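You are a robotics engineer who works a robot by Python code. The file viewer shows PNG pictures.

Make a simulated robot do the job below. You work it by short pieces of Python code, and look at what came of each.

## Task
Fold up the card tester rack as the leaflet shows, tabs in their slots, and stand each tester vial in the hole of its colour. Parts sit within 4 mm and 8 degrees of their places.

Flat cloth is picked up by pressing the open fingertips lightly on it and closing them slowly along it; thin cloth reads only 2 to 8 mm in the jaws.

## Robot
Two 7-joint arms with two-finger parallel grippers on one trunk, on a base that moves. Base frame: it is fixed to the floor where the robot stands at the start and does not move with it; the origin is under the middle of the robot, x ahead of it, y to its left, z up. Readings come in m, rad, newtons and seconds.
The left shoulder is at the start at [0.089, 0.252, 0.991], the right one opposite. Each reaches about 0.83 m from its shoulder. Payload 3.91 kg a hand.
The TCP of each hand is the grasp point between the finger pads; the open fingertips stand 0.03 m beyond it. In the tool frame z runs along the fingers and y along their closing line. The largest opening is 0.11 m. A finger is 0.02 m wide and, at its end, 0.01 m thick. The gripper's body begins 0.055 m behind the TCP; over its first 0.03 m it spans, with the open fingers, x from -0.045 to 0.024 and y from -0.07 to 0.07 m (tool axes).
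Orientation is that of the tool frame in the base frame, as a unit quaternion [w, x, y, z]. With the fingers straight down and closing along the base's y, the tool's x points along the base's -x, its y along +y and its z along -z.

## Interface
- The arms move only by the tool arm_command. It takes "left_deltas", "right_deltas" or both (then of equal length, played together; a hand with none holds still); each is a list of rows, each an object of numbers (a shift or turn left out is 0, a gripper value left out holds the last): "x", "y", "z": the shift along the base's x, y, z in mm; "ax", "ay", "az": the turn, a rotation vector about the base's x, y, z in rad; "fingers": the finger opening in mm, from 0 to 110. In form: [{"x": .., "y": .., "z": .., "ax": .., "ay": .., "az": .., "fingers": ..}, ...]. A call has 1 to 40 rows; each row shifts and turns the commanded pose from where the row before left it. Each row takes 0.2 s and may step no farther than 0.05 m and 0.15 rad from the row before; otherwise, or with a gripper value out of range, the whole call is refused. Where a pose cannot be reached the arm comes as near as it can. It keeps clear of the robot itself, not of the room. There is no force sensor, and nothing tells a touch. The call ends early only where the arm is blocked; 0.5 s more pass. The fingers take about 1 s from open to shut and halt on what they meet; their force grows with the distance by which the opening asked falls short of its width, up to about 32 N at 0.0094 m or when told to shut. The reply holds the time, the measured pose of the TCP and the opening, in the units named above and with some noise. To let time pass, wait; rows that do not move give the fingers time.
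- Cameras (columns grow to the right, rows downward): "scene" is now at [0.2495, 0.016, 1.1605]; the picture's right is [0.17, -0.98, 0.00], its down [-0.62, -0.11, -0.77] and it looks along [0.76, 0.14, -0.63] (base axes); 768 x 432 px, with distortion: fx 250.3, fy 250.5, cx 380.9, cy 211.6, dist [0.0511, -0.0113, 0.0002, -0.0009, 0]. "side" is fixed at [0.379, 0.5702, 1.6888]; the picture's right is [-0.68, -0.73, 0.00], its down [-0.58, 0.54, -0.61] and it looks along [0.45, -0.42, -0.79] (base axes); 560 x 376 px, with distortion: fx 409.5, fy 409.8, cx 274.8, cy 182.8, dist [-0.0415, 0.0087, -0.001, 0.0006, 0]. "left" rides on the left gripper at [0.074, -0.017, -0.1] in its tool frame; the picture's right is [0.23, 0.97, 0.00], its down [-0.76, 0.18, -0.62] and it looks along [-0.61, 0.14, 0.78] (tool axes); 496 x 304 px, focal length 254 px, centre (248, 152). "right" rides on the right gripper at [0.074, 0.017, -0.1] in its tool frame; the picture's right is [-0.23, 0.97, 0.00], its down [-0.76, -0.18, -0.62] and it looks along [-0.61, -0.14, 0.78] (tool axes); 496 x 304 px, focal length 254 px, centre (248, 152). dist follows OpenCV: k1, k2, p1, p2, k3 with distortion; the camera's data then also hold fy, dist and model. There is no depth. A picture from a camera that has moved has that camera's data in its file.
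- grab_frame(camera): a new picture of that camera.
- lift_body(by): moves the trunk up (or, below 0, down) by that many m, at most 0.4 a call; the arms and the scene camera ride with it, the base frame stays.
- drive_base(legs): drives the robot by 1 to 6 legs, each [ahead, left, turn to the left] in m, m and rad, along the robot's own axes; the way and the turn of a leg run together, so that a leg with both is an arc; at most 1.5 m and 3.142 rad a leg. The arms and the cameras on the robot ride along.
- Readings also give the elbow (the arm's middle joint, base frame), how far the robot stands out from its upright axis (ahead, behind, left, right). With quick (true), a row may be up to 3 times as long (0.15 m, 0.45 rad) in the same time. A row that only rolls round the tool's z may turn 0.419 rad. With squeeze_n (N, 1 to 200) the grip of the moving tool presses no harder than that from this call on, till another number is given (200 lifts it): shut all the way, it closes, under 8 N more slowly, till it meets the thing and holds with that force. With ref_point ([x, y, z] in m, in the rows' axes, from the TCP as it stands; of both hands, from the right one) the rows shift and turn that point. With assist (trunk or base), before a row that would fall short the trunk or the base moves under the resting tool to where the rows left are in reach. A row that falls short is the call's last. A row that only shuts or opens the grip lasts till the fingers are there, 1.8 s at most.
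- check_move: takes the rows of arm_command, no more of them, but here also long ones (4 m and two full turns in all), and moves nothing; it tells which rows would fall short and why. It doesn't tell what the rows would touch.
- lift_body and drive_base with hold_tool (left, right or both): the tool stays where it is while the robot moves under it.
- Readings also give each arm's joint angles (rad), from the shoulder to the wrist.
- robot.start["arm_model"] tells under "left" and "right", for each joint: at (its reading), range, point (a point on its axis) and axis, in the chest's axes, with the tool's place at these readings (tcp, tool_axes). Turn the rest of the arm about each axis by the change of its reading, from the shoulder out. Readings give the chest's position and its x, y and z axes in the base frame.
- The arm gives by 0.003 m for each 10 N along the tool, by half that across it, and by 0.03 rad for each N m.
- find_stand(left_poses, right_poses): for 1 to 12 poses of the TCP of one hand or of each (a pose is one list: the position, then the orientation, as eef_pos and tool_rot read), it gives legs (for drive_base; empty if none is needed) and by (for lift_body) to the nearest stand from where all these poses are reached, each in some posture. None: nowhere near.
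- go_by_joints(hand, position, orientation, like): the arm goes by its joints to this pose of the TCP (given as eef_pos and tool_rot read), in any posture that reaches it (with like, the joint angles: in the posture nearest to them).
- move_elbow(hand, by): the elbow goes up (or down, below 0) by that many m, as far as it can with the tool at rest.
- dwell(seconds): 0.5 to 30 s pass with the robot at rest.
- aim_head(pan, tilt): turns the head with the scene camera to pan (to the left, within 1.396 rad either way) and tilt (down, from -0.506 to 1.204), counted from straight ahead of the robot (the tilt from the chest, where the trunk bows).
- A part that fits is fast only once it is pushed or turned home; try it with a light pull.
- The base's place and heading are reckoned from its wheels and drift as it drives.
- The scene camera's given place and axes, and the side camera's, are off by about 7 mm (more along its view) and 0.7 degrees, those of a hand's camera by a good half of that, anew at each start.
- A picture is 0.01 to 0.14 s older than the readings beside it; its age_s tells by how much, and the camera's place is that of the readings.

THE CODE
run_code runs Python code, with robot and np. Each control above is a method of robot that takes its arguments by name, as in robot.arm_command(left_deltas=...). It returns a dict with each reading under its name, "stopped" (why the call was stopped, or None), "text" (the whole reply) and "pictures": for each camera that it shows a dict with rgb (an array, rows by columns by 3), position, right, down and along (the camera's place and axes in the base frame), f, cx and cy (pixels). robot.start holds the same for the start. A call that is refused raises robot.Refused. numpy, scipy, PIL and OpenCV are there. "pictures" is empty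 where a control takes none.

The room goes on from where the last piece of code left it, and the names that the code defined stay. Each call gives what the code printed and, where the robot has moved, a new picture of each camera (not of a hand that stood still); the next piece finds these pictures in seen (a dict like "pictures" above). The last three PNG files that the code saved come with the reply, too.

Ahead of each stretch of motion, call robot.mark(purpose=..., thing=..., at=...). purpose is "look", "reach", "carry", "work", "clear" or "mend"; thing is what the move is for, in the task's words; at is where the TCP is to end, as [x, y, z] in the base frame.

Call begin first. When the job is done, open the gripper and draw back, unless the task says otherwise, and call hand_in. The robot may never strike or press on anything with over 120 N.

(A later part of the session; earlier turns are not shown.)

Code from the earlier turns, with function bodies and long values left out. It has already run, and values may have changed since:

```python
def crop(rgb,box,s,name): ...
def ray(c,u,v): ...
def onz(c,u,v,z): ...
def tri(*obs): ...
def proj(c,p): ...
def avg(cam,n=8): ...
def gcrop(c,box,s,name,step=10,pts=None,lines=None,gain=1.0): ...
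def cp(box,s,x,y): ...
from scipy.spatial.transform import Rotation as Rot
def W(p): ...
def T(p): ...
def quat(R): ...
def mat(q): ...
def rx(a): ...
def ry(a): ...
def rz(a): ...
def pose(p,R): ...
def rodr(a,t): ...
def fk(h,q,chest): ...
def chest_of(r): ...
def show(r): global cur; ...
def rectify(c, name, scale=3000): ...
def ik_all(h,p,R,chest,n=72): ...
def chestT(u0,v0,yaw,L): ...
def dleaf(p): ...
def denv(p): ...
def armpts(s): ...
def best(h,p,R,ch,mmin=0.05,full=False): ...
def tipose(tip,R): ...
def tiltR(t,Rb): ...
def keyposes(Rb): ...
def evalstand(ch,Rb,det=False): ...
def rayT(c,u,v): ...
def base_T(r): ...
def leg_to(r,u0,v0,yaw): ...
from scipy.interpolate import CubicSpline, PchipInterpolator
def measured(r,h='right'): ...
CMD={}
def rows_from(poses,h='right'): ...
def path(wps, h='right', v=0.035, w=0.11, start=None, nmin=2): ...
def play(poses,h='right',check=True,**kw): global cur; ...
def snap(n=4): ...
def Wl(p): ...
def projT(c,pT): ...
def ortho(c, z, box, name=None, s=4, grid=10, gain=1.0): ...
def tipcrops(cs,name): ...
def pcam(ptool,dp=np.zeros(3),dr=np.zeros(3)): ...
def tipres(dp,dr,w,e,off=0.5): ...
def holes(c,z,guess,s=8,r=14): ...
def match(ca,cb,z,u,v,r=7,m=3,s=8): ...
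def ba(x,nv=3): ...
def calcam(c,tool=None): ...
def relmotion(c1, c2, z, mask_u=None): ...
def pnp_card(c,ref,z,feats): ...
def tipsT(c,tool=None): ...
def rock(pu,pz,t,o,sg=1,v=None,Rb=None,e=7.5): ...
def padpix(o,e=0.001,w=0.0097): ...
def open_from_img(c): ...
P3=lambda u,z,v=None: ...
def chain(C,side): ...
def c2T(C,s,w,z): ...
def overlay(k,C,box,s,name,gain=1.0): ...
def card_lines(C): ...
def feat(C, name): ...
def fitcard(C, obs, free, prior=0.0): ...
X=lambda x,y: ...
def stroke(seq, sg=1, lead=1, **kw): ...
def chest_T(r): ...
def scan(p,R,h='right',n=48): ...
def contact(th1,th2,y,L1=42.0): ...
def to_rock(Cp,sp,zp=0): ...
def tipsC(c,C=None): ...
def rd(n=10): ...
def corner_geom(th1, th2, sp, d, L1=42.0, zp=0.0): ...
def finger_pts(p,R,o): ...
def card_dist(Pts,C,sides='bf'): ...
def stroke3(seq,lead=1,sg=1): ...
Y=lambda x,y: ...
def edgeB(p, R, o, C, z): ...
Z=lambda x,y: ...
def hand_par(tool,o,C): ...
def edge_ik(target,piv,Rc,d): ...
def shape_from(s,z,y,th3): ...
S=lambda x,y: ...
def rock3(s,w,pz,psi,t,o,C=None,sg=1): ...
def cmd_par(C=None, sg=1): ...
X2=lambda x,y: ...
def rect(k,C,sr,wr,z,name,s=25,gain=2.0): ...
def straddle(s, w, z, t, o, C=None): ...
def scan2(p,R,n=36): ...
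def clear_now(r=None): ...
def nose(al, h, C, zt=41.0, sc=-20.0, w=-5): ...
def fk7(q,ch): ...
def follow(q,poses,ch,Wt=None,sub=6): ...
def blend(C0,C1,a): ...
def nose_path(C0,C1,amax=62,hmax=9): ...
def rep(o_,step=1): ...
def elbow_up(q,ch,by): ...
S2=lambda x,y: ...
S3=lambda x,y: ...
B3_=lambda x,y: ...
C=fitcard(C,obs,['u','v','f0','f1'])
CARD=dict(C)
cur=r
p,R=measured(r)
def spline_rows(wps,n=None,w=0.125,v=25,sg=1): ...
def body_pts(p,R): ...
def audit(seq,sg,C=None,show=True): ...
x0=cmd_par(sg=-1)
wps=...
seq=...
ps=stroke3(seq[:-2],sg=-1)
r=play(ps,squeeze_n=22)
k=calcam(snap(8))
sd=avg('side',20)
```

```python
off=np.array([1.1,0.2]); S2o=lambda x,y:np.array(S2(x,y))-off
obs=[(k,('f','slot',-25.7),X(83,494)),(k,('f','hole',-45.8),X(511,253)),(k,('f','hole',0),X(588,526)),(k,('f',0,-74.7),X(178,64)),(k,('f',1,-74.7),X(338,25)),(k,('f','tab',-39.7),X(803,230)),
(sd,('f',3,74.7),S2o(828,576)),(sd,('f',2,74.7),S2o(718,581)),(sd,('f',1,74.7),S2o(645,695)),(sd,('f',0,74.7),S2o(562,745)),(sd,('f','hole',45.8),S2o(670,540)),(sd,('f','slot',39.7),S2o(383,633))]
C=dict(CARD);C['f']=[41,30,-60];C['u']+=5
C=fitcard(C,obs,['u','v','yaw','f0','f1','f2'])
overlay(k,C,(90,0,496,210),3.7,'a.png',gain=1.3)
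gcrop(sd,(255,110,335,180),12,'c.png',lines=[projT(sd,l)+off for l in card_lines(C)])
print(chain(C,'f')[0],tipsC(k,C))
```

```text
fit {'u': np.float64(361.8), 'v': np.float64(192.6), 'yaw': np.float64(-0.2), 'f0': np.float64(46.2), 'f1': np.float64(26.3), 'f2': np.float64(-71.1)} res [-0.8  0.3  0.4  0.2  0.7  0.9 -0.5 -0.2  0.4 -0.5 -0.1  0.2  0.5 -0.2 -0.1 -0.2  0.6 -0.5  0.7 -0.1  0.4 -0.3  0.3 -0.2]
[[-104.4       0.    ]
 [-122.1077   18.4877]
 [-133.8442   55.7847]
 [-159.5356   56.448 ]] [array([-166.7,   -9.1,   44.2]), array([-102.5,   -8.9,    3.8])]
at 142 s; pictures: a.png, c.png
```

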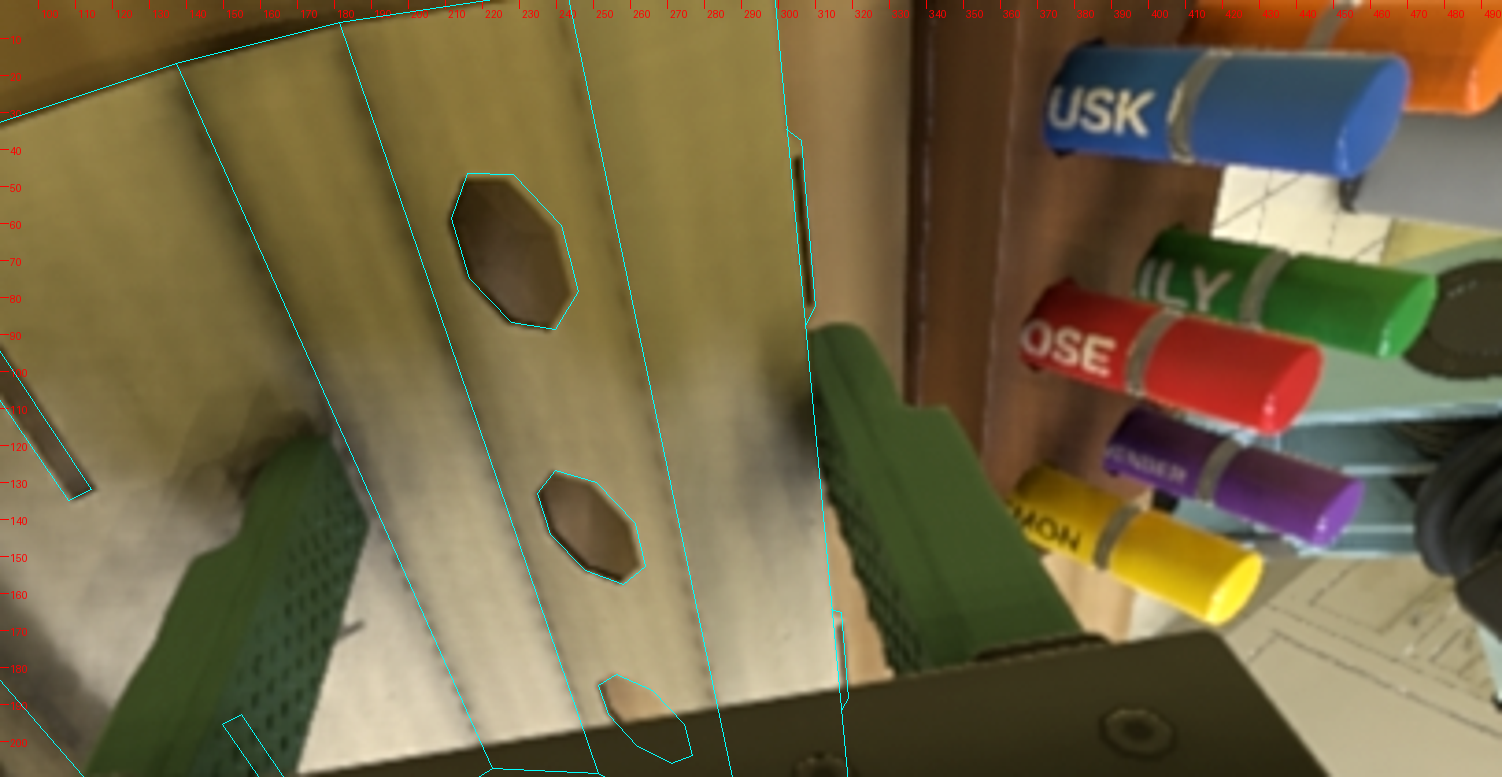

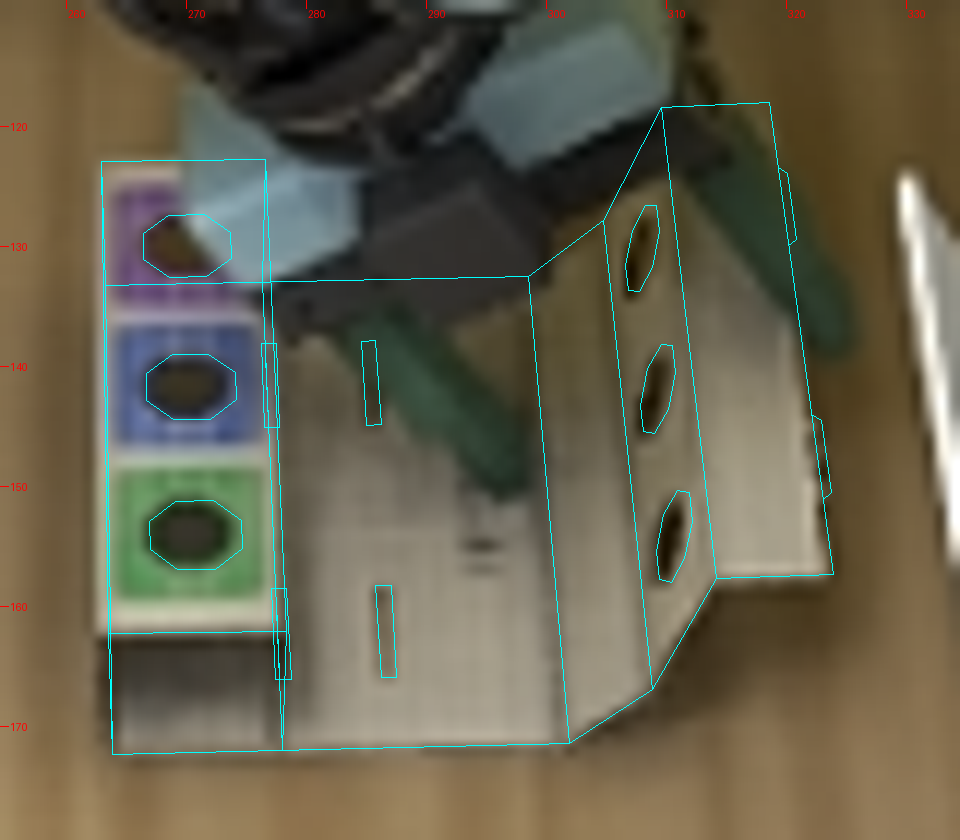

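```python
CARD=dict(C); CE=dict(C); CE['f']=[41,26,-41]
x0=cmd_par(sg=-1); print(np.round(x0,1))
s0,w0=x0[0],x0[1]
seq=[[s0,w0,817.8,0,32.8,82],[s0,w0,818.2,0,33.3,88],[s0,w0,819,0,33.5,94]]
wps=[(s0,w0,819,0,33.5,94),(s0-0.5,w0,828,0,31.5,94),(-99,-12,850,0,20,90),(-105,-12,870,0,6,76),(-109,-12,880,0,-6,66)]
seq+=spline_rows(wps,v=22,sg=-1)
ps=audit(seq,-1,CE)
```

```text
[-94.6 -12.1 817.6  -0.2  32.2  77. ]
[-94.6 -12.1 817.8   0.   32.8  82. ] front f 0.0 rear f 2.7 body 17.5 arm 45 q6 1.28
[-94.6 -12.1 818.2   0.   33.3  88. ] front f 1.2 rear f 2.7 body 19.1 arm 46 q6 1.29
[-94.6 -12.1 819.    0.   33.5  94. ] front f 7.2 rear f 2.8 body 21.4 arm 47 q6 1.29
[-94.8 -12.1 824.5   0.   32.4  94. ] front f 10.8 rear f 6.0 body 28.1 arm 51 q6 1.26
[-95.9 -12.1 835.1   0.   28.6  93.5] front f 17.6 rear f 12.8 body 42.5 arm 60 q6 1.16
[-98.4 -12.  847.6   0.   21.5  90.7] front f 23.9 rear f 19.7 body 61.9 arm 71 q6 0.97
[-101.2  -12.   858.2    0.    14.9   85.8] front f 26.3 rear f 21.5 body 72.6 arm 78 q6 0.82
[-104.1  -12.   867.3    0.     8.4   78.4] front f 24.8 rear f 21.9 body 73.8 arm 88 q6 0.67
[-106.5  -12.   874.1    0.     1.8   72.3] front f 23.0 rear f 21.9 body 73.8 arm 96 q6 0.53
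[-108.2  -12.   878.4    0.    -3.4   68. ] front f 21.3 rear f 21.7 body 73.1 arm 103 q6 0.42
[-109.  -12.  880.    0.   -6.   66.] front f 20.4 rear f 21.5 body 72.4 arm 108 q6 0.36
[None, 82.0, 88.0, 94.0, None, None, 90.7, 85.8, 78.4, 72.3, 68.0]
every row is in reach
at 142 s; pictures: scene, side
```

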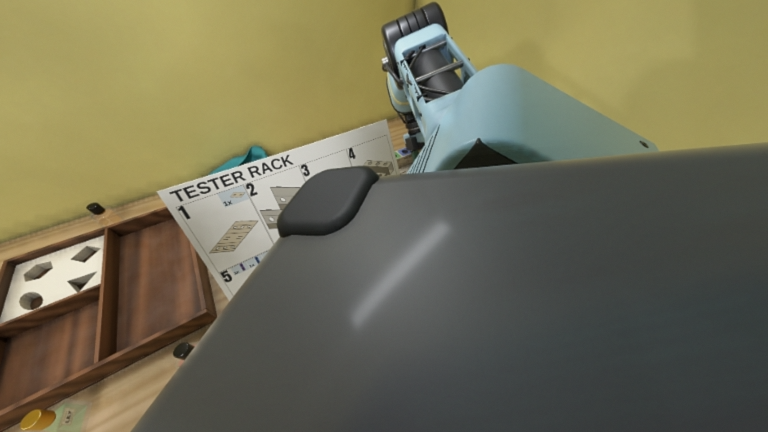

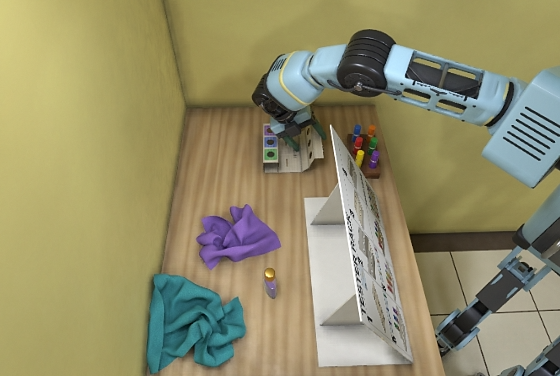

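```python
import inspect, time
robot.mark(purpose='mend',thing="front flap's end crease of the card rack",at=Wl(ps[-1][0]))
r=play(ps)
k=calcam(snap(200))
overlay(k,CE,(90,0,496,304),3.0,'a.png')
print(tipsC(k,CE), clear_now())
```

```text
t 144.4 stop None cmd [209.3 181.2 905.6] err mm [-0.5  2.2  0.1] rot err [-0.0043 -0.0037  0.0009] open 68.8 / 68.0
   elbow [0.074  0.2842 1.3618] q [ 0.09  2.24 -1.25  1.79  0.26  0.34  0.64] chest [-0.3213  0.6481  1.1969] base [-0.3427  0.6296 39.0782]
   EXTRA ["right joints allow a turn about the tool's z of: [3.142, -4.712]"]
[array([-183.9,   -9.9,   50. ]), array([-115.5,   -9.8,   57.4])] 0.106
at 144 s; pictures: scene, right, side, a.png
```

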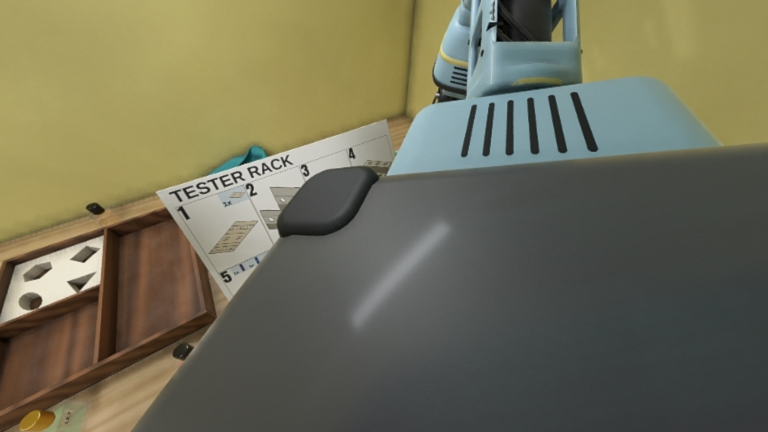

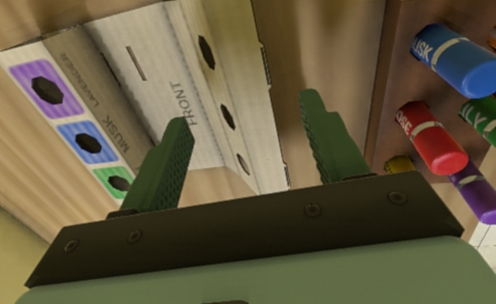

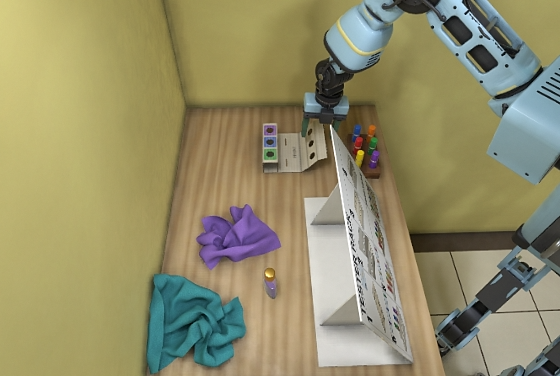

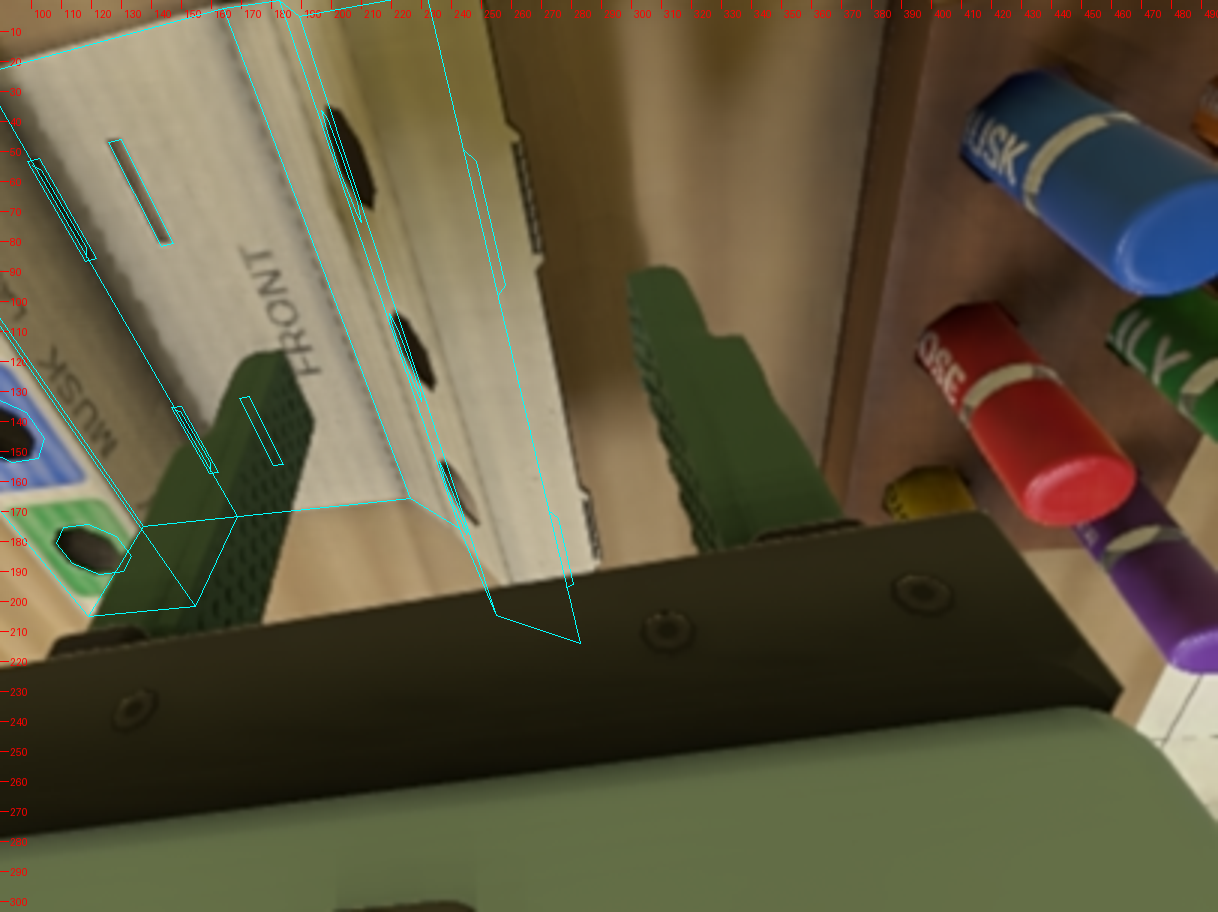

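```python
Y=lambda x,y:(90+x/3.0,y/3.0)
C1=fitcard(CE,[(k,('f','hole',-45.8),Y(350,157)),(k,('f','hole',0),Y(413,350)),(k,('f','hole',45.8),Y(460,492)),(k,('f','tab',-39.7),Y(527,198)),(k,('f','tab',39.7),Y(590,525)),(k,('f','slot',-39.7),Y(140,192))],['u','v','f0','f1','f2'],prior=0.05)
overlay(k,C1,(130,0,330,210),5.5,'a.png')
print(np.round(chain(C1,'f')[0],1))
ks=avg('side',4)
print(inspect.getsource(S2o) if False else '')
try:
    kk=dict(ks); 
    gcrop(ks,(255,110,335,180),12,'b.png',lines=[projT(ks,l)+np.array(off) for l in card_lines(C1)])
except Exception as e: print(e)
```

```text
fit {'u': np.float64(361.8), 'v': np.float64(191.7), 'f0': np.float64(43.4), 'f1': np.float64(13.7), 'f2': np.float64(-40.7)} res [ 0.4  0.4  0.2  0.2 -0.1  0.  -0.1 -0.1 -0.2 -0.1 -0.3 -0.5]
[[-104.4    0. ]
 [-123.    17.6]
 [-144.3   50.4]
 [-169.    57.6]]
at 144 s; pictures: a.png, b.png
```

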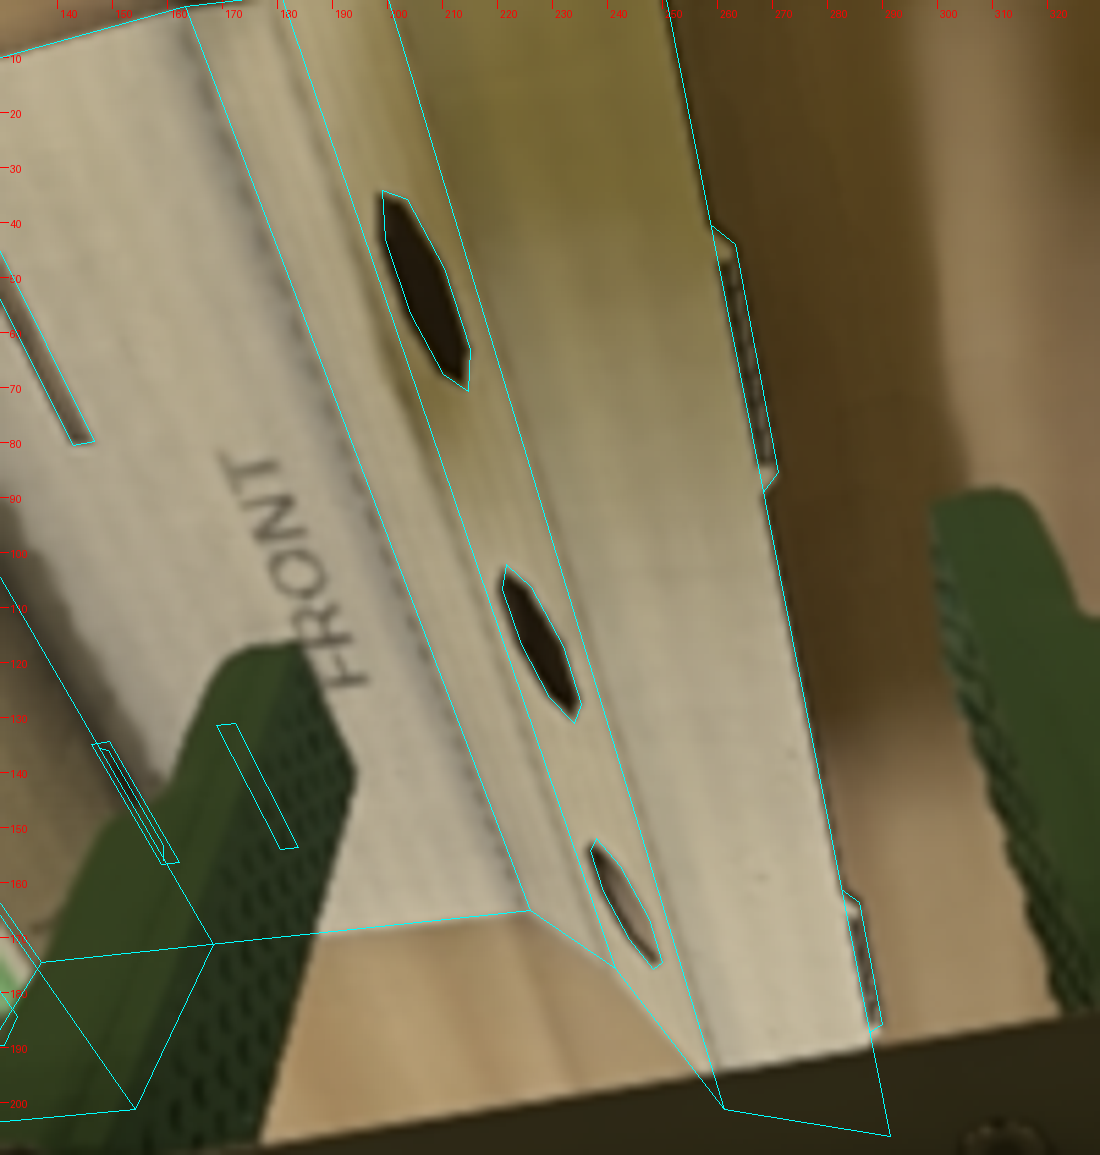

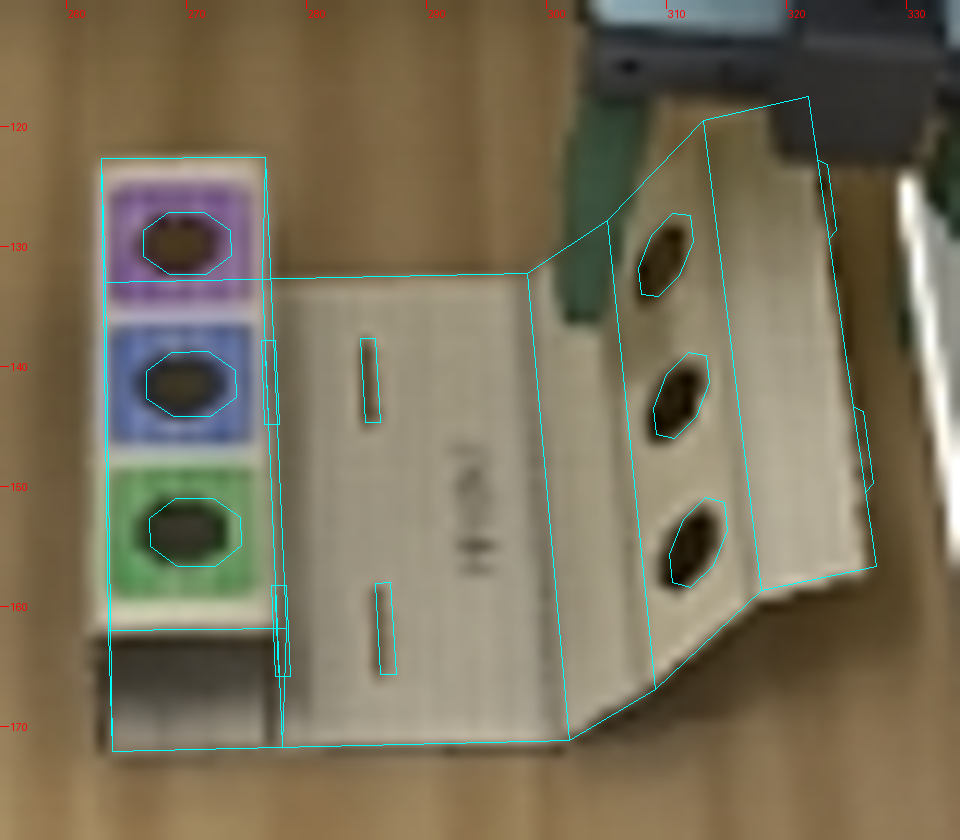

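```python
CARD=C1
from PIL import Image, ImageDraw
D2R=np.pi/180
class Sim2:
    # my own planar quasi-static model. x=(s0,z0,beta,th1,th2,th3,mx,mz,t,o); mm, rad, N. t>0 leans away.
    Ls=[25.6,39.1,25.7]
    def __init__(S,th,hand,mp=1.3,mt=0.5,mtab=0.35,mc=0.4,Mf=20.,Wt=0.25,thr=(0,0,0),sq=22.):
        S.x=np.array([-104.4,0,0,*(np.array(th)*D2R),hand[0],hand[1],hand[2]*D2R,hand[3]],float)
        S.cmd=S.x[6:].copy(); S.mp,S.mt,S.mtab,S.mc,S.Mf,S.Wt,S.sq=mp,mt,mtab,mc,Mf,Wt,sq
        S.k=Mf/(41*D2R); S.thr=np.array(thr,float)*D2R
        S.eta=np.clip(-S.k*(S.x[3:6]-S.thr),-Mf,Mf); S.Tt={}; S.Nn={}; S.log=[]; S.peak=np.array(th,float); S.Fmax=0
        P=[];G=[]   # points (body,lx,ly,r,name); segments (body,a,b,r,name)
        P+=[(0,0.9,-0.9,.9,'b0'),(0,105.3,-0.9,.9,'b1'),(0,64.3,41.6,.9,'t0'),(0,105.3,41.6,.9,'t1')]
        G+=[(0,(0.9,-.9),(105.3,-.9),.9,'base'),(0,(64.3,0),(64.3,41.6),.9,'tw'),(0,(64.3,41.6),(105.3,41.6),.9,'tt'),(0,(105.3,41.6),(105.3,0),.9,'tb'),
            (0,(0.9,-.9),(38.6-.5,-.9+.4),.5,'sl0'),(0,(42.2+.5,-.5),(64,-.5),.5,'sl1')]
        G[4]=(0,(0.9,-.5),(38.1,-.5),.5,'sl0')
        for i,L in enumerate(S.Ls):
            e=L-(0.9 if i==2 else 0)
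            P+=[(i+1,0,-.9,.9,'a%d'%(i+1)),(i+1,e,-.9,.9,'e%d'%(i+1))]; G+=[(i+1,(0,-.9),(e,-.9),.9,'L%d'%(i+1))]
        P+=[(3,25.7+2-.9,-.9,.9,'tab')]
        for b,n in ((4,'F'),(5,'R')):
            c=[(1,85),(1,1),(8.5,1.0),(9,20),(14,21),(17,85)]
            P+=[(b,*c[j],1.,n+'p%d'%j) for j in (1,2,4)]
            G+=[(b,c[j],c[j+1],1.,n+('pad' if j==0 else 's%d'%j)) for j in range(5)]
        P+=[(6,-69,86,1.,'H0'),(6,69,86,1.,'H1')]; G+=[(6,(-69,86),(69,86),1.,'Hb')]
        G+=[(7,(-400,-6.8),(300,-6.8),5.,'table')]
        S.P,S.G=P,G; pr=[]
        for i,p in enumerate(P):
            for j,g in enumerate(G):
                pc,gc=p[0]<4,g[0]<4; ok=False
                if g[4]=='table': ok=True
                elif g[4] in('sl0','sl1'): ok=p[4]=='tab'
                elif p[4]=='tab': ok=g[4] in('tw','tt','L1')
                elif pc!=gc: ok=True
                elif pc and gc: ok=(p[4] in('e3','a3','e2') and g[0]==0) or (p[4]=='e3' and g[4]=='L1') or (p[4]=='t0' and g[0] in(2,3))
                if ok: pr.append((i,j))
        S.pi,S.gi=np.array(pr).T
        S.Pb=np.array([p[0] for p in P]); S.Pl=np.array([p[1:3] for p in P],float); S.Gb=np.array([g[0] for g in G]); S.Ga=np.array([g[1] for g in G],float); S.Ge=np.array([g[2] for g in G],float)
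        S.rr=np.array([p[3] for p in P])[S.pi]+np.array([g[3] for g in G])[S.gi]
    def frames(S,x=None):
        x=S.x if x is None else x
        O=np.zeros((8,2));A=np.zeros((8,2,2)); b=x[2]; O[0]=x[:2]; A[0]=[[np.cos(b),-np.sin(b)],[np.sin(b),np.cos(b)]]
        a=-b; p=x[:2].copy()
        for i in range(3):
            a+=x[3+i]; c,s=np.cos(a),np.sin(a); O[i+1]=p; A[i+1]=[[-c,s],[s,c]]; p=p+S.Ls[i]*np.array([-c,s])
        c,s=np.cos(x[8]),np.sin(x[8]); cc=np.array([c,-s])
        O[4]=x[6:8]-cc*x[9]/2; A[4]=[[-c,s],[s,c]]; O[5]=x[6:8]+cc*x[9]/2; A[5]=[[c,s],[-s,c]]; O[6]=x[6:8]; A[6]=A[5]; A[7]=np.eye(2)
        return O,A
    def jac(S,b,P,O,A):
        J=np.zeros((2,10))
        if b<4:
            J[0,0]=J[1,1]=1; r=P-O[0]; J[:,2]=(-r[1],r[0])
            for i in range(1,b+1): r=P-O[i]; J[:,2+i]=(r[1],-r[0])
        elif b<7:
            J[0,6]=J[1,7]=1; r=P-O[6]; J[:,8]=(r[1],-r[0])
            if b<6: J[:,9]=A[b][:,0]/2
        return J
    def step(S,cmd):
        x=S.x; O,A=S.frames(); tr=lambda b,l:O[b]+np.einsum('nij,nj->ni',A[b],l)
        Pw=tr(S.Pb,S.Pl)[S.pi]; a=tr(S.Gb,S.Ga)[S.gi]; d=tr(S.Gb,S.Ge)[S.gi]-a
        u=np.clip(((Pw-a)*d).sum(1)/(d*d).sum(1),0,1); v=Pw-a-u[:,None]*d; ds=np.hypot(*v.T); g=ds-S.rr
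        ids=np.nonzero(g<0.8)[0]; n=len(ids); Jn=np.zeros((n,10));Jt=np.zeros((n,10));mu=np.zeros(n)
        for m,c in enumerate(ids):
            p,gg=S.P[S.pi[c]],S.G[S.gi[c]]; nn=v[c]/max(ds[c],1e-9); Q=Pw[c]-nn*p[3]
            J=S.jac(p[0],Q,O,A)-S.jac(gg[0],Q,O,A); Jn[m]=nn@J; Jt[m]=np.array([-nn[1],nn[0]])@J
            mu[m]=S.mtab if gg[0]==7 else S.mc if (p[0]<4 and gg[0]<4) else S.mp if (gg[4].endswith('pad') and u[c]<1) else S.mt
        g0=g[ids]; T0=np.array([S.Tt.get(c,0.) for c in ids]); N=np.array([S.Nn.get(c,0.) for c in ids]); kn,kt=40.,20.; kf=S.Mf/(0.5*D2R)
        f0=np.zeros(10); K=np.diag(np.array([.02,.02,.02*2500,10,10,10,.02,.02,20,.02])*S.Mf/20)
        for b,l,wf in ((0,(52,0),.33),(0,(85,27),.38),(1,(12.8,0),.085),(2,(19.5,0),.12),(3,(12.8,0),.085)): f0+=S.Wt*wf*S.jac(b,O[b]+A[b]@np.array(l),O,A)[1]
        f0[3:6]+=S.k*(x[3:6]-S.thr); K[[3,4,5],[3,4,5]]+=S.k
        Kh=A[6]@np.diag([6.7,3.3])@A[6].T; f0[6:8]+=Kh@(x[6:8]-cmd[:2]); K[6:8,6:8]+=Kh; f0[8]+=2e5*(x[8]-cmd[2]); K[8,8]+=2e5
        E=np.zeros((4,10)); E[[0,1,2,3],[3,4,5,9]]=1; Ja=np.vstack([Jn,Jt,E]); ka=np.r_[np.full(n,kn),np.full(n,kt),kf,kf,kf,3.4]; b0=np.r_[kn*g0,T0,S.eta,3.4*(x[9]-cmd[3])]
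        dx=np.zeros(10)
        for lag in range(4):
            hi=np.r_[np.zeros(n),mu*N,S.Mf,S.Mf,S.Mf,S.sq]; lo=-hi.copy(); lo[:n]=-1e9
            for it in range(12):
                y=b0+ka*(Ja@dx); gr=f0+K@dx+Ja.T@np.clip(y,lo,hi); act=(y>lo)&(y<hi)
                st=-np.linalg.solve(K+(Ja[act].T*ka[act])@Ja[act],gr); s0=gr@st
                if -s0<1e-7: break
                w=Ja@st; al=np.r_[0,0.5**np.arange(11,-1,-1)]; dv=(f0+K@dx)@st+al*(st@K@st)+np.clip(y+np.outer(al,ka*w),lo,hi)@w
                j=np.argmax(dv>0) if (dv>0).any() else None
                dx=dx+st*(1 if j is None else al[j-1]+(al[j]-al[j-1])*(-dv[j-1])/(dv[j]-dv[j-1]))
            N2=np.maximum(-(b0+ka*(Ja@dx))[:n],0); done=n==0 or np.abs(N2-N).max()<0.01+0.02*N2.max()*0.2; N=N2
            if done: break
        mv=max(np.abs(dx*np.array([1,1,100,60,50,25,1,1,60,.5])).max(),1e-9); sc=min(1,0.6/mv); dx*=sc
        y=b0+ka*(Ja@dx); N=np.maximum(-y[:n],0); Tn=np.clip(y[n:2*n],-mu*N,mu*N); S.eta=np.clip(y[2*n:2*n+3],-S.Mf,S.Mf)
        S.Tt=dict(zip(ids,Tn)); S.Nn=dict(zip(ids,N)); S.x=x+dx; S.cmd=np.array(cmd)
        S.thr=np.maximum(S.thr,0.52*(S.x[3:6]-72*D2R)); S.peak=np.maximum(S.peak,S.x[3:6]/D2R); S.Fmax=max(S.Fmax,N.max() if n else 0)
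        return mv
    def go(S,h,ds=0.25,settle=6):
        h=np.array([h[0],h[1],h[2]*D2R,h[3]],float); c0=S.cmd.copy(); n=int(np.ceil(max(np.abs((h-c0)*np.array([1,1,50,.6])).max()/ds,1)))
        for i in range(n):
            c=c0+(h-c0)*(i+1)/n
            for _ in range(40):
                if S.step(c)<0.6: break
        for _ in range(settle*20):
            if S.step(h)<0.02: break
        S.log.append(S.x.copy()); return S
    def tabpos(S):
        O,A=S.frames(); q=O[3]+A[3]@np.array([27.7,-.9]); return A[0].T@(q-O[0])+np.array([-104.4,0])
    def con(S): return ' '.join('%s-%s:%.1f'%(S.P[S.pi[c]][4],S.G[S.gi[c]][4],N) for c,N in S.Nn.items() if N>0.15)
    def st(S): return 'ds %5.1f dz %4.1f b %4.1f th %s o %.1f tab %s'%(S.x[0]+104.4,S.x[1],S.x[2]/D2R,np.round(S.x[3:6]/D2R).astype(int),S.x[9],np.round(S.tabpos(),1))
    def draw(S,name,idx=None,cols=5,sc=1.7,box=(-185,-8,15,135)):
        L=S.log if idx is None else [S.log[i] for i in idx]; w,h=int((box[2]-box[0])*sc),int((box[3]-box[1])*sc); im=Image.new('RGB',(w*min(cols,len(L)),h*((len(L)-1)//cols+1)),'white')
        for m,x in enumerate(L):
            t=Image.new('RGB',(w,h),'white'); dr=ImageDraw.Draw(t); O,A=S.frames(x); px=lambda q:((q[0]-box[0])*sc,(box[3]-q[1])*sc)
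            for g in S.G:
                if g[4]=='base': continue
                dr.line([px(O[g[0]]+A[g[0]]@np.array(g[1])),px(O[g[0]]+A[g[0]]@np.array(g[2]))],fill='brown' if g[0]<4 else 'green' if g[0]<7 else 'gray',width=max(1,int(2*g[3]*sc)))
            dr.text((3,3),'%d %s'%(m,np.round(x[3:6]/D2R).astype(int)),fill='black'); dr.rectangle([0,0,w-1,h-1],outline='black'); im.paste(t,(m%cols*w,m//cols*h))
        im.save(name)
def pinch_wps(F3,ph0,t0,t1,xc=3.5,n=10,gap_end=2.0):
    # edge stuck on front pad, rear tip corner on the end panel's face
    d0=90+t0-ph0; b=(25.7-xc)*np.cos(d0*D2R); out=[]
    for i in range(n+1):
        f=i/n; t=t0+(t1-t0)*f; de=d0*max(0,1-f/0.6); ph=90+t-de
        a=np.array([np.sin(t*D2R),np.cos(t*D2R)]); c=np.array([a[1],-a[0]]); dd=np.array([-np.cos(ph*D2R),np.sin(ph*D2R)]); nn=np.array([-dd[1],dd[0]])
        Ei=F3+25.7*dd; o=max(b*np.tan(de*D2R)+1.8*np.cos(de*D2R),gap_end); fr=Ei-1.8*np.cos(de*D2R)*c-b*a
        m=fr+c*o/2; out.append([m[0],m[1],t,o])
    return out
wp=pinch_wps(np.array([-144.3,50.4]),16.4,-20,40); print(np.round(wp,1))
t0=time.time(); S=Sim2([43.4,13.7,-40.7],[wp[0][0],wp[0][1]+6,-20,34])
for h in wp+[[wp[-1][0],wp[-1][1],40,30]]: S.go(h); print(S.st(),S.con())
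print(time.time()-t0); S.draw('a.png',cols=4)
```

```text
[[-156.6   48.1  -20.    18.9]
 [-157.4   52.4  -14.    14.3]
 [-156.3   56.5   -8.    10.9]
 [-153.7   59.8   -2.     8.3]
 [-150.1   62.1    4.     6. ]
 [-146.    63.1   10.     3.8]
 [-141.6   62.7   16.     2. ]
 [-140.3   62.3   22.     2. ]
 [-139.1   61.8   28.     2. ]
 [-138.    61.2   34.     2. ]
 [-136.9   60.5   40.     2. ]]
ds   8.4 dz -0.0 b  0.0 th [ 37  14 -41] o 18.9 tab [-177.2   49.4] b0-table:0.2
ds   8.4 dz  2.2 b -1.2 th [ 37  14 -36] o 14.3 tab [-176.6   51.6] 
ds   9.8 dz  5.3 b -2.9 th [ 37  14 -36] o 10.9 tab [-176.6   51.8] b1-table:0.2
ds  12.3 dz  4.7 b -2.6 th [ 37  14 -25] o 8.5 tab [-174.7   57.1] b1-table:0.2 e3-Fpad:0.7 Rp1-L3:0.7
ds  14.9 dz  3.1 b -1.7 th [ 37  14 -12] o 6.5 tab [-171.2   62.9] b1-table:0.3 e3-Fpad:2.0 Rp1-L3:1.9
ds  16.8 dz  0.8 b -0.4 th [37 14  2] o 5.0 tab [-166.1   68. ] b1-table:0.3 e3-Fpad:4.0 Rp1-L3:3.7
ds  19.9 dz -0.0 b  0.0 th [36 14 15] o 4.2 tab [-163.2   69.3] b0-table:1.2 e3-Fpad:7.7 Rp1-L3:6.5
ds  20.6 dz -0.0 b  0.0 th [34 14 23] o 4.2 tab [-161.9   69.1] b0-table:1.3 e3-Fpad:7.8 Rp1-L3:6.6
ds  21.0 dz -0.0 b  0.0 th [32 14 30] o 4.2 tab [-160.4   68.7] b0-table:1.4 e3-Fpad:7.9 Rp1-L3:6.6
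ds  21.0 dz -0.0 b  0.0 th [31 14 38] o 4.2 tab [-158.6   68.1] b0-table:1.4 e3-Fpad:8.0 Rp1-L3:6.6
ds  21.0 dz -0.0 b  0.0 th [30 14 44] o 4.2 tab [-156.9   67.2] b0-table:1.4 e3-Fpad:8.1 Rp1-L3:6.9
ds  21.5 dz -0.0 b  0.0 th [30 14 41] o 30.0 tab [-158.8   66.9] b0-table:0.2
0.6845908164978027
at 144 s; pictures: a.png
```

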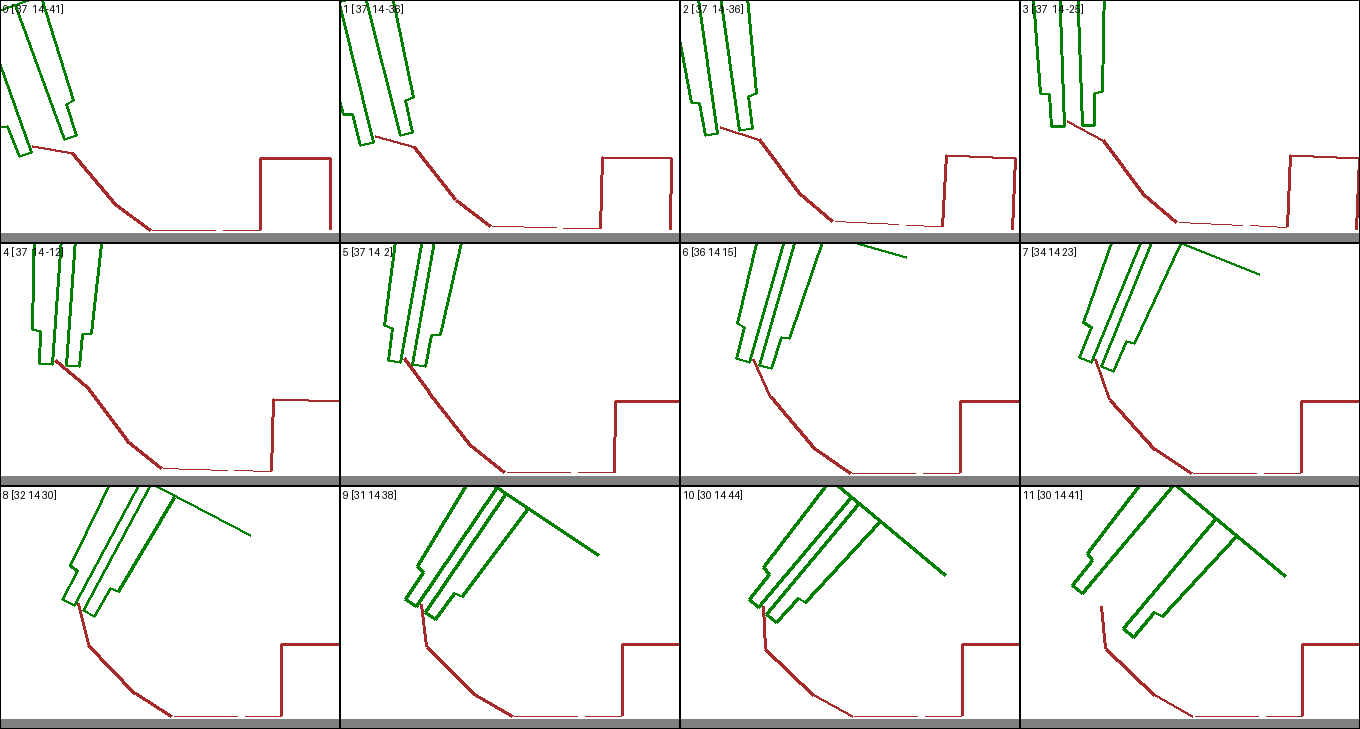

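```python
import copy, itertools
def runP(wp,th=(43.4,13.7,-40.7),dx=0,dz=0,verbose=False,**kw):
    S=Sim2(th,[wp[0][0]+dx,wp[0][1]+dz,wp[0][2],wp[0][3]],thr=(7,0,-3),**kw)
    for h in wp:
        S.go([h[0]+dx,h[1]+dz,h[2],h[3]])
        if verbose: print(np.round(h,1),S.st(),S.con())
    return S
for xc in (-3,0,3.5):
  for t0_ in (-12,-20):
    w=pinch_wps(np.array([-144.3,50.4]),16.4,t0_,40,xc=xc); a=np.array([np.sin(t0_*D2R),np.cos(t0_*D2R)]); c=np.array([a[1],-a[0]])
    wp=[[w[0][0]+0,w[0][1]+1,t0_,w[0][3]+20],[w[0][0],w[0][1],t0_,w[0][3]+4]]+w+[[w[-1][0],w[-1][1],40,30]]
    res=[]
    for mp,mt in ((0.8,0.3),(1.0,1.0),(1.3,0.5),(2,0.5),(2,1.2)):
        S=runP(wp,mp=mp,mt=mt); res.append('%d/%d ds%d F%d'%(S.peak[2],S.x[3]/D2R,S.x[0]+104.4,S.Fmax))
    print(xc,t0_,res)
```

```text
-3 -12 ['-36/43 ds8 F0', '67/39 ds10 F4', '68/39 ds10 F4', '68/39 ds10 F3', '67/39 ds10 F4']
-3 -20 ['70/40 ds8 F3', '69/40 ds8 F3', '70/40 ds8 F3', '70/40 ds8 F3', '69/40 ds8 F3']
0 -12 ['-39/43 ds5 F0', '66/38 ds12 F5', '67/38 ds11 F4', '67/39 ds11 F4', '66/38 ds12 F5']
0 -20 ['69/40 ds8 F3', '69/40 ds9 F3', '69/40 ds9 F3', '69/40 ds9 F3', '69/40 ds9 F4']
3.5 -12 ['-39/43 ds4 F0', '63/37 ds14 F6', '64/38 ds13 F4', '65/38 ds13 F4', '63/38 ds13 F6']
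3.5 -20 ['68/39 ds10 F3', '67/39 ds10 F4', '68/39 ds10 F3', '68/39 ds10 F3', '67/39 ds10 F4']
at 144 s; pictures: none, as the robot has not moved
```

```python
def ac(t): a=np.array([np.sin(t*D2R),np.cos(t*D2R)]); return a,np.array([a[1],-a[0]])
def holdw(sp,zp,t,o,heel=None):
    # rear finger's lowest tip corner at (sp,zp); sp = place of the inner corner when t<=0
    a,c=ac(t); y=1.0 if t<=0 else 8.5
    q=np.array([sp+y,zp+1.0]); m=q-a*1.0-c*(y+o/2); return [m[0],m[1],t,o]
def frontw(P,b,t,o):
    # the front pad's point b above the tip lies at P
    a,c=ac(t); m=np.array(P)-b*a+c*o/2; return [m[0],m[1],t,o]
def F2c(th1): a=th1*D2R; return np.array([-104.4-25.6*np.cos(a)-1.8*np.sin(a),25.6*np.sin(a)-1.8*np.cos(a)])
def run(th,thr,wp,verbose=False,dx=0,dz=0,**kw):
    S=Sim2(th,[wp[0][0]+dx,wp[0][1]+dz,wp[0][2],wp[0][3]],thr=thr,**kw)
    for h in wp:
        S.go([h[0]+dx,h[1]+dz,h[2],h[3]])
        if verbose: print(np.round(h,1),S.st(),S.con())
    return S
zh=42.5-3.5
wp=[holdw(-36,50,-21,108),holdw(-36,zh,-21,108)]+[holdw(-36,zh,t,o) for t,o in ((-21,100),(-20.5,92),(-20,85),(-19.5,78),(-19.5,72),(-20,67),(-21,62),(-23,58))]
S=run((40,14,42),(2,0,1),wp,True); S.draw('a.png',cols=5,sc=1.4)
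```

```text
[-86.   30.4 -21.  108. ] ds  -0.0 dz -0.0 b  0.0 th [39 14 42] o 108.0 tab [-146.6   74.8] b0-table:0.2
[-86.   19.4 -21.  108. ] ds  -0.0 dz -0.1 b -0.0 th [39 14 42] o 108.7 tab [-146.6   74.8] b0-table:4.2 b1-table:6.4 Rp1-tt:10.3
[-82.3  20.8 -21.  100. ] ds  -0.0 dz -0.1 b -0.0 th [40 18 42] o 100.9 tab [-141.    76.9] b0-table:4.7 b1-table:5.7 e2-Fpad:1.1 Rp1-tt:9.2
[-78.7  22.6 -20.5  92. ] ds   0.0 dz -0.1 b -0.0 th [41 29 42] o 93.1 tab [-128.2   79.5] b0-table:4.8 b1-table:5.6 a2-Fpad:1.5 e2-Fpad:0.5 Rp1-tt:9.1
[-75.5  24.2 -20.   85. ] ds   1.2 dz -0.2 b  0.0 th [54 23 42] o 86.2 tab [-114.5   83.5] b0-table:6.1 b1-table:4.1 e1-Fpad:1.3 a2-Fpad:2.2 Rp1-tt:7.0
[-72.4  25.7 -19.5  78. ] ds   1.2 dz -0.1 b -0.0 th [71 23 42] o 79.1 tab [-90.5  83. ] b0-table:4.2 b1-table:5.9 e1-Fpad:0.4 Fp1-L1:2.5 Rp1-tt:9.1
[-69.5  26.7 -19.5  72. ] ds   1.2 dz -0.1 b -0.1 th [89 23 42] o 73.2 tab [-64.8  74.2] b0-table:2.4 b1-table:7.4 Fp1-L1:3.1 Rp1-tt:11.1
[-67.1  27.3 -20.   67. ] ds   1.2 dz -0.1 b -0.1 th [104  24  42] o 68.2 tab [-47.3  61.7] b0-table:3.0 b1-table:6.9 Fp1-L1:3.1 Rp1-tt:10.4
[-64.5  27.6 -21.   62. ] ds   1.5 dz -0.1 b -0.0 th [115  17  45] o 64.1 tab [-39.8  54.6] b0-table:4.2 b1-table:5.3 e3-Rpad:4.1 Fp1-L1:6.6 Rp1-tt:7.6
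[-62.2  27.4 -23.   58. ] ds   1.5 dz -0.1 b  0.0 th [127  -4  57] o 59.8 tab [-40.3  54.3] b0-table:5.2 b1-table:4.8 e3-Rpad:3.9 Fp1-L1:5.6 Rp1-tt:6.6
at 144 s; pictures: a.png
```

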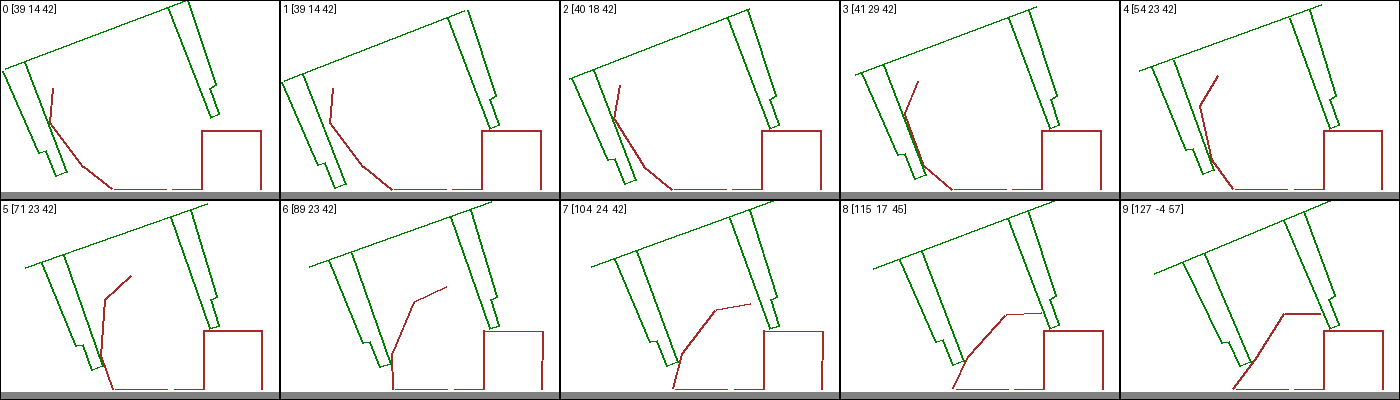

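```python
MU=[dict(mp=0.9,mt=0.3,mtab=0.3,mc=0.3),dict(mp=1.0,mt=1.0,mtab=0.5,mc=0.5),dict(mp=1.3,mt=0.5,mtab=0.35,mc=0.4),dict(mp=2,mt=0.4,mtab=0.6,mc=0.6),dict(mp=2,mt=0.8,mtab=0.25,mc=0.3)]
def holdi(si,zp,t,o):
    # rear finger stands with its flat end on height zp; si = place of the inner corner at t=0
    return holdw(si,zp,t,o)
# R: holder on the back tube's top, front finger rolls the flap
zh=42.5-3.5
wpR=[holdw(-40,50,0,110),holdw(-40,zh,0,110)]+[holdw(-40,zh,t,o) for t,o in ((0,104),(3,96),(7,85),(10,72),(13,58),(14,47),(12,40),(8,36),(0,33),(-8,33),(8,40),(14,70),(10,90))]
S=run((40,14,42),(2,0,1),wpR,True); S.draw('a.png',cols=5,sc=1.4)
```

```text
[-95.  50.   0. 110.] ds  -0.0 dz -0.0 b  0.0 th [39 14 42] o 110.0 tab [-146.6   74.8] b0-table:0.2
[-95.  39.   0. 110.] ds  -0.0 dz -0.1 b -0.0 th [39 14 42] o 110.0 tab [-146.6   74.8] b0-table:3.7 b1-table:6.6 Rp1-tt:5.6 Rp2-tt:4.5
[-92.  39.   0. 104.] ds   0.1 dz -0.1 b  0.0 th [28 38 28] o 104.6 tab [-141.9   75.4] b0-table:5.4 b1-table:4.3 a1-table:1.3 a3-Fpad:2.8 Rp1-tt:3.7 Rp2-tt:3.4
[-88.  42.   3.  96.] ds   0.0 dz -0.1 b -0.0 th [33 44 28] o 96.2 tab [-127.6   79.2] b0-table:3.9 b1-table:6.3 e2-Fpad:0.5 a3-Fpad:0.9 Rp2-tt:8.8
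[-82.2  45.2   7.   85. ] ds   0.0 dz -0.1 b -0.1 th [46 44 28] o 85.0 tab [-109.8   82.4] b0-table:2.6 b1-table:7.5 e2-Fpad:0.5 Rp2-tt:10.4
[-75.5  46.7  10.   72. ] ds   0.0 dz -0.1 b -0.1 th [59 45 28] o 72.0 tab [-90.3  81.1] b0-table:3.3 b1-table:7.0 Fp1-L2:1.0 Rp2-tt:9.7
[-68.3  47.5  13.   58. ] ds   0.0 dz -0.1 b -0.1 th [73 45 28] o 57.9 tab [-71.   75.3] b0-table:3.0 b1-table:7.4 Fp1-L2:0.8 Rp2-tt:10.2
[-62.8  46.8  14.   47. ] ds   0.0 dz -0.1 b -0.1 th [84 45 28] o 46.9 tab [-58.  68.] b0-table:3.2 b1-table:7.4 Fp1-L2:0.9 Rp2-tt:10.1
[-59.6  44.9  12.   40. ] ds   0.0 dz -0.1 b -0.0 th [89 48 28] o 39.9 tab [-50.2  60.8] b0-table:3.6 b1-table:7.0 Fp1-L2:1.1 Rp2-tt:9.4
[-57.9  42.7   8.   36. ] ds   0.0 dz -0.1 b -0.0 th [89 56 28] o 35.9 tab [-45.9  52.9] b0-table:3.8 b1-table:6.8 Fp1-L2:1.3 Rp2-tt:9.1
[-56.5  39.    0.   33. ] ds   0.0 dz -0.1 b -0.0 th [88 66 28] o 33.0 tab [-42.   41.9] b0-table:4.5 b1-table:6.4 Fp1-L2:1.5 Rp1-tt:4.7 Rp2-tt:4.3
[-56.2  36.6  -8.   33. ] ds   0.0 dz -0.1 b -0.0 th [87 76 23] o 33.2 tab [-41.   35.6] b0-table:5.1 b1-table:5.7 tab-tw:1.8 Fp1-L2:3.0 Rp1-tt:7.5
[-59.9  43.    8.   40. ] ds   0.0 dz -0.1 b -0.1 th [80 63 23] o 39.9 tab [-50.9  56. ] b0-table:3.3 b1-table:7.1 Fp1-L2:0.2 Rp2-tt:10.0
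[-73.9  49.6  14.   70. ] ds   0.0 dz -0.1 b -0.1 th [57 50 23] o 69.7 tab [-90.3  80.9] b0-table:3.3 b1-table:7.0 Rp2-tt:10.1
[-84.4  48.3  10.   90. ] ds   0.0 dz -0.1 b -0.0 th [48 43 23] o 89.8 tab [-110.4   83.7] b0-table:3.3 b1-table:6.9 Rp2-tt:9.9
at 144 s; pictures: a.png
```

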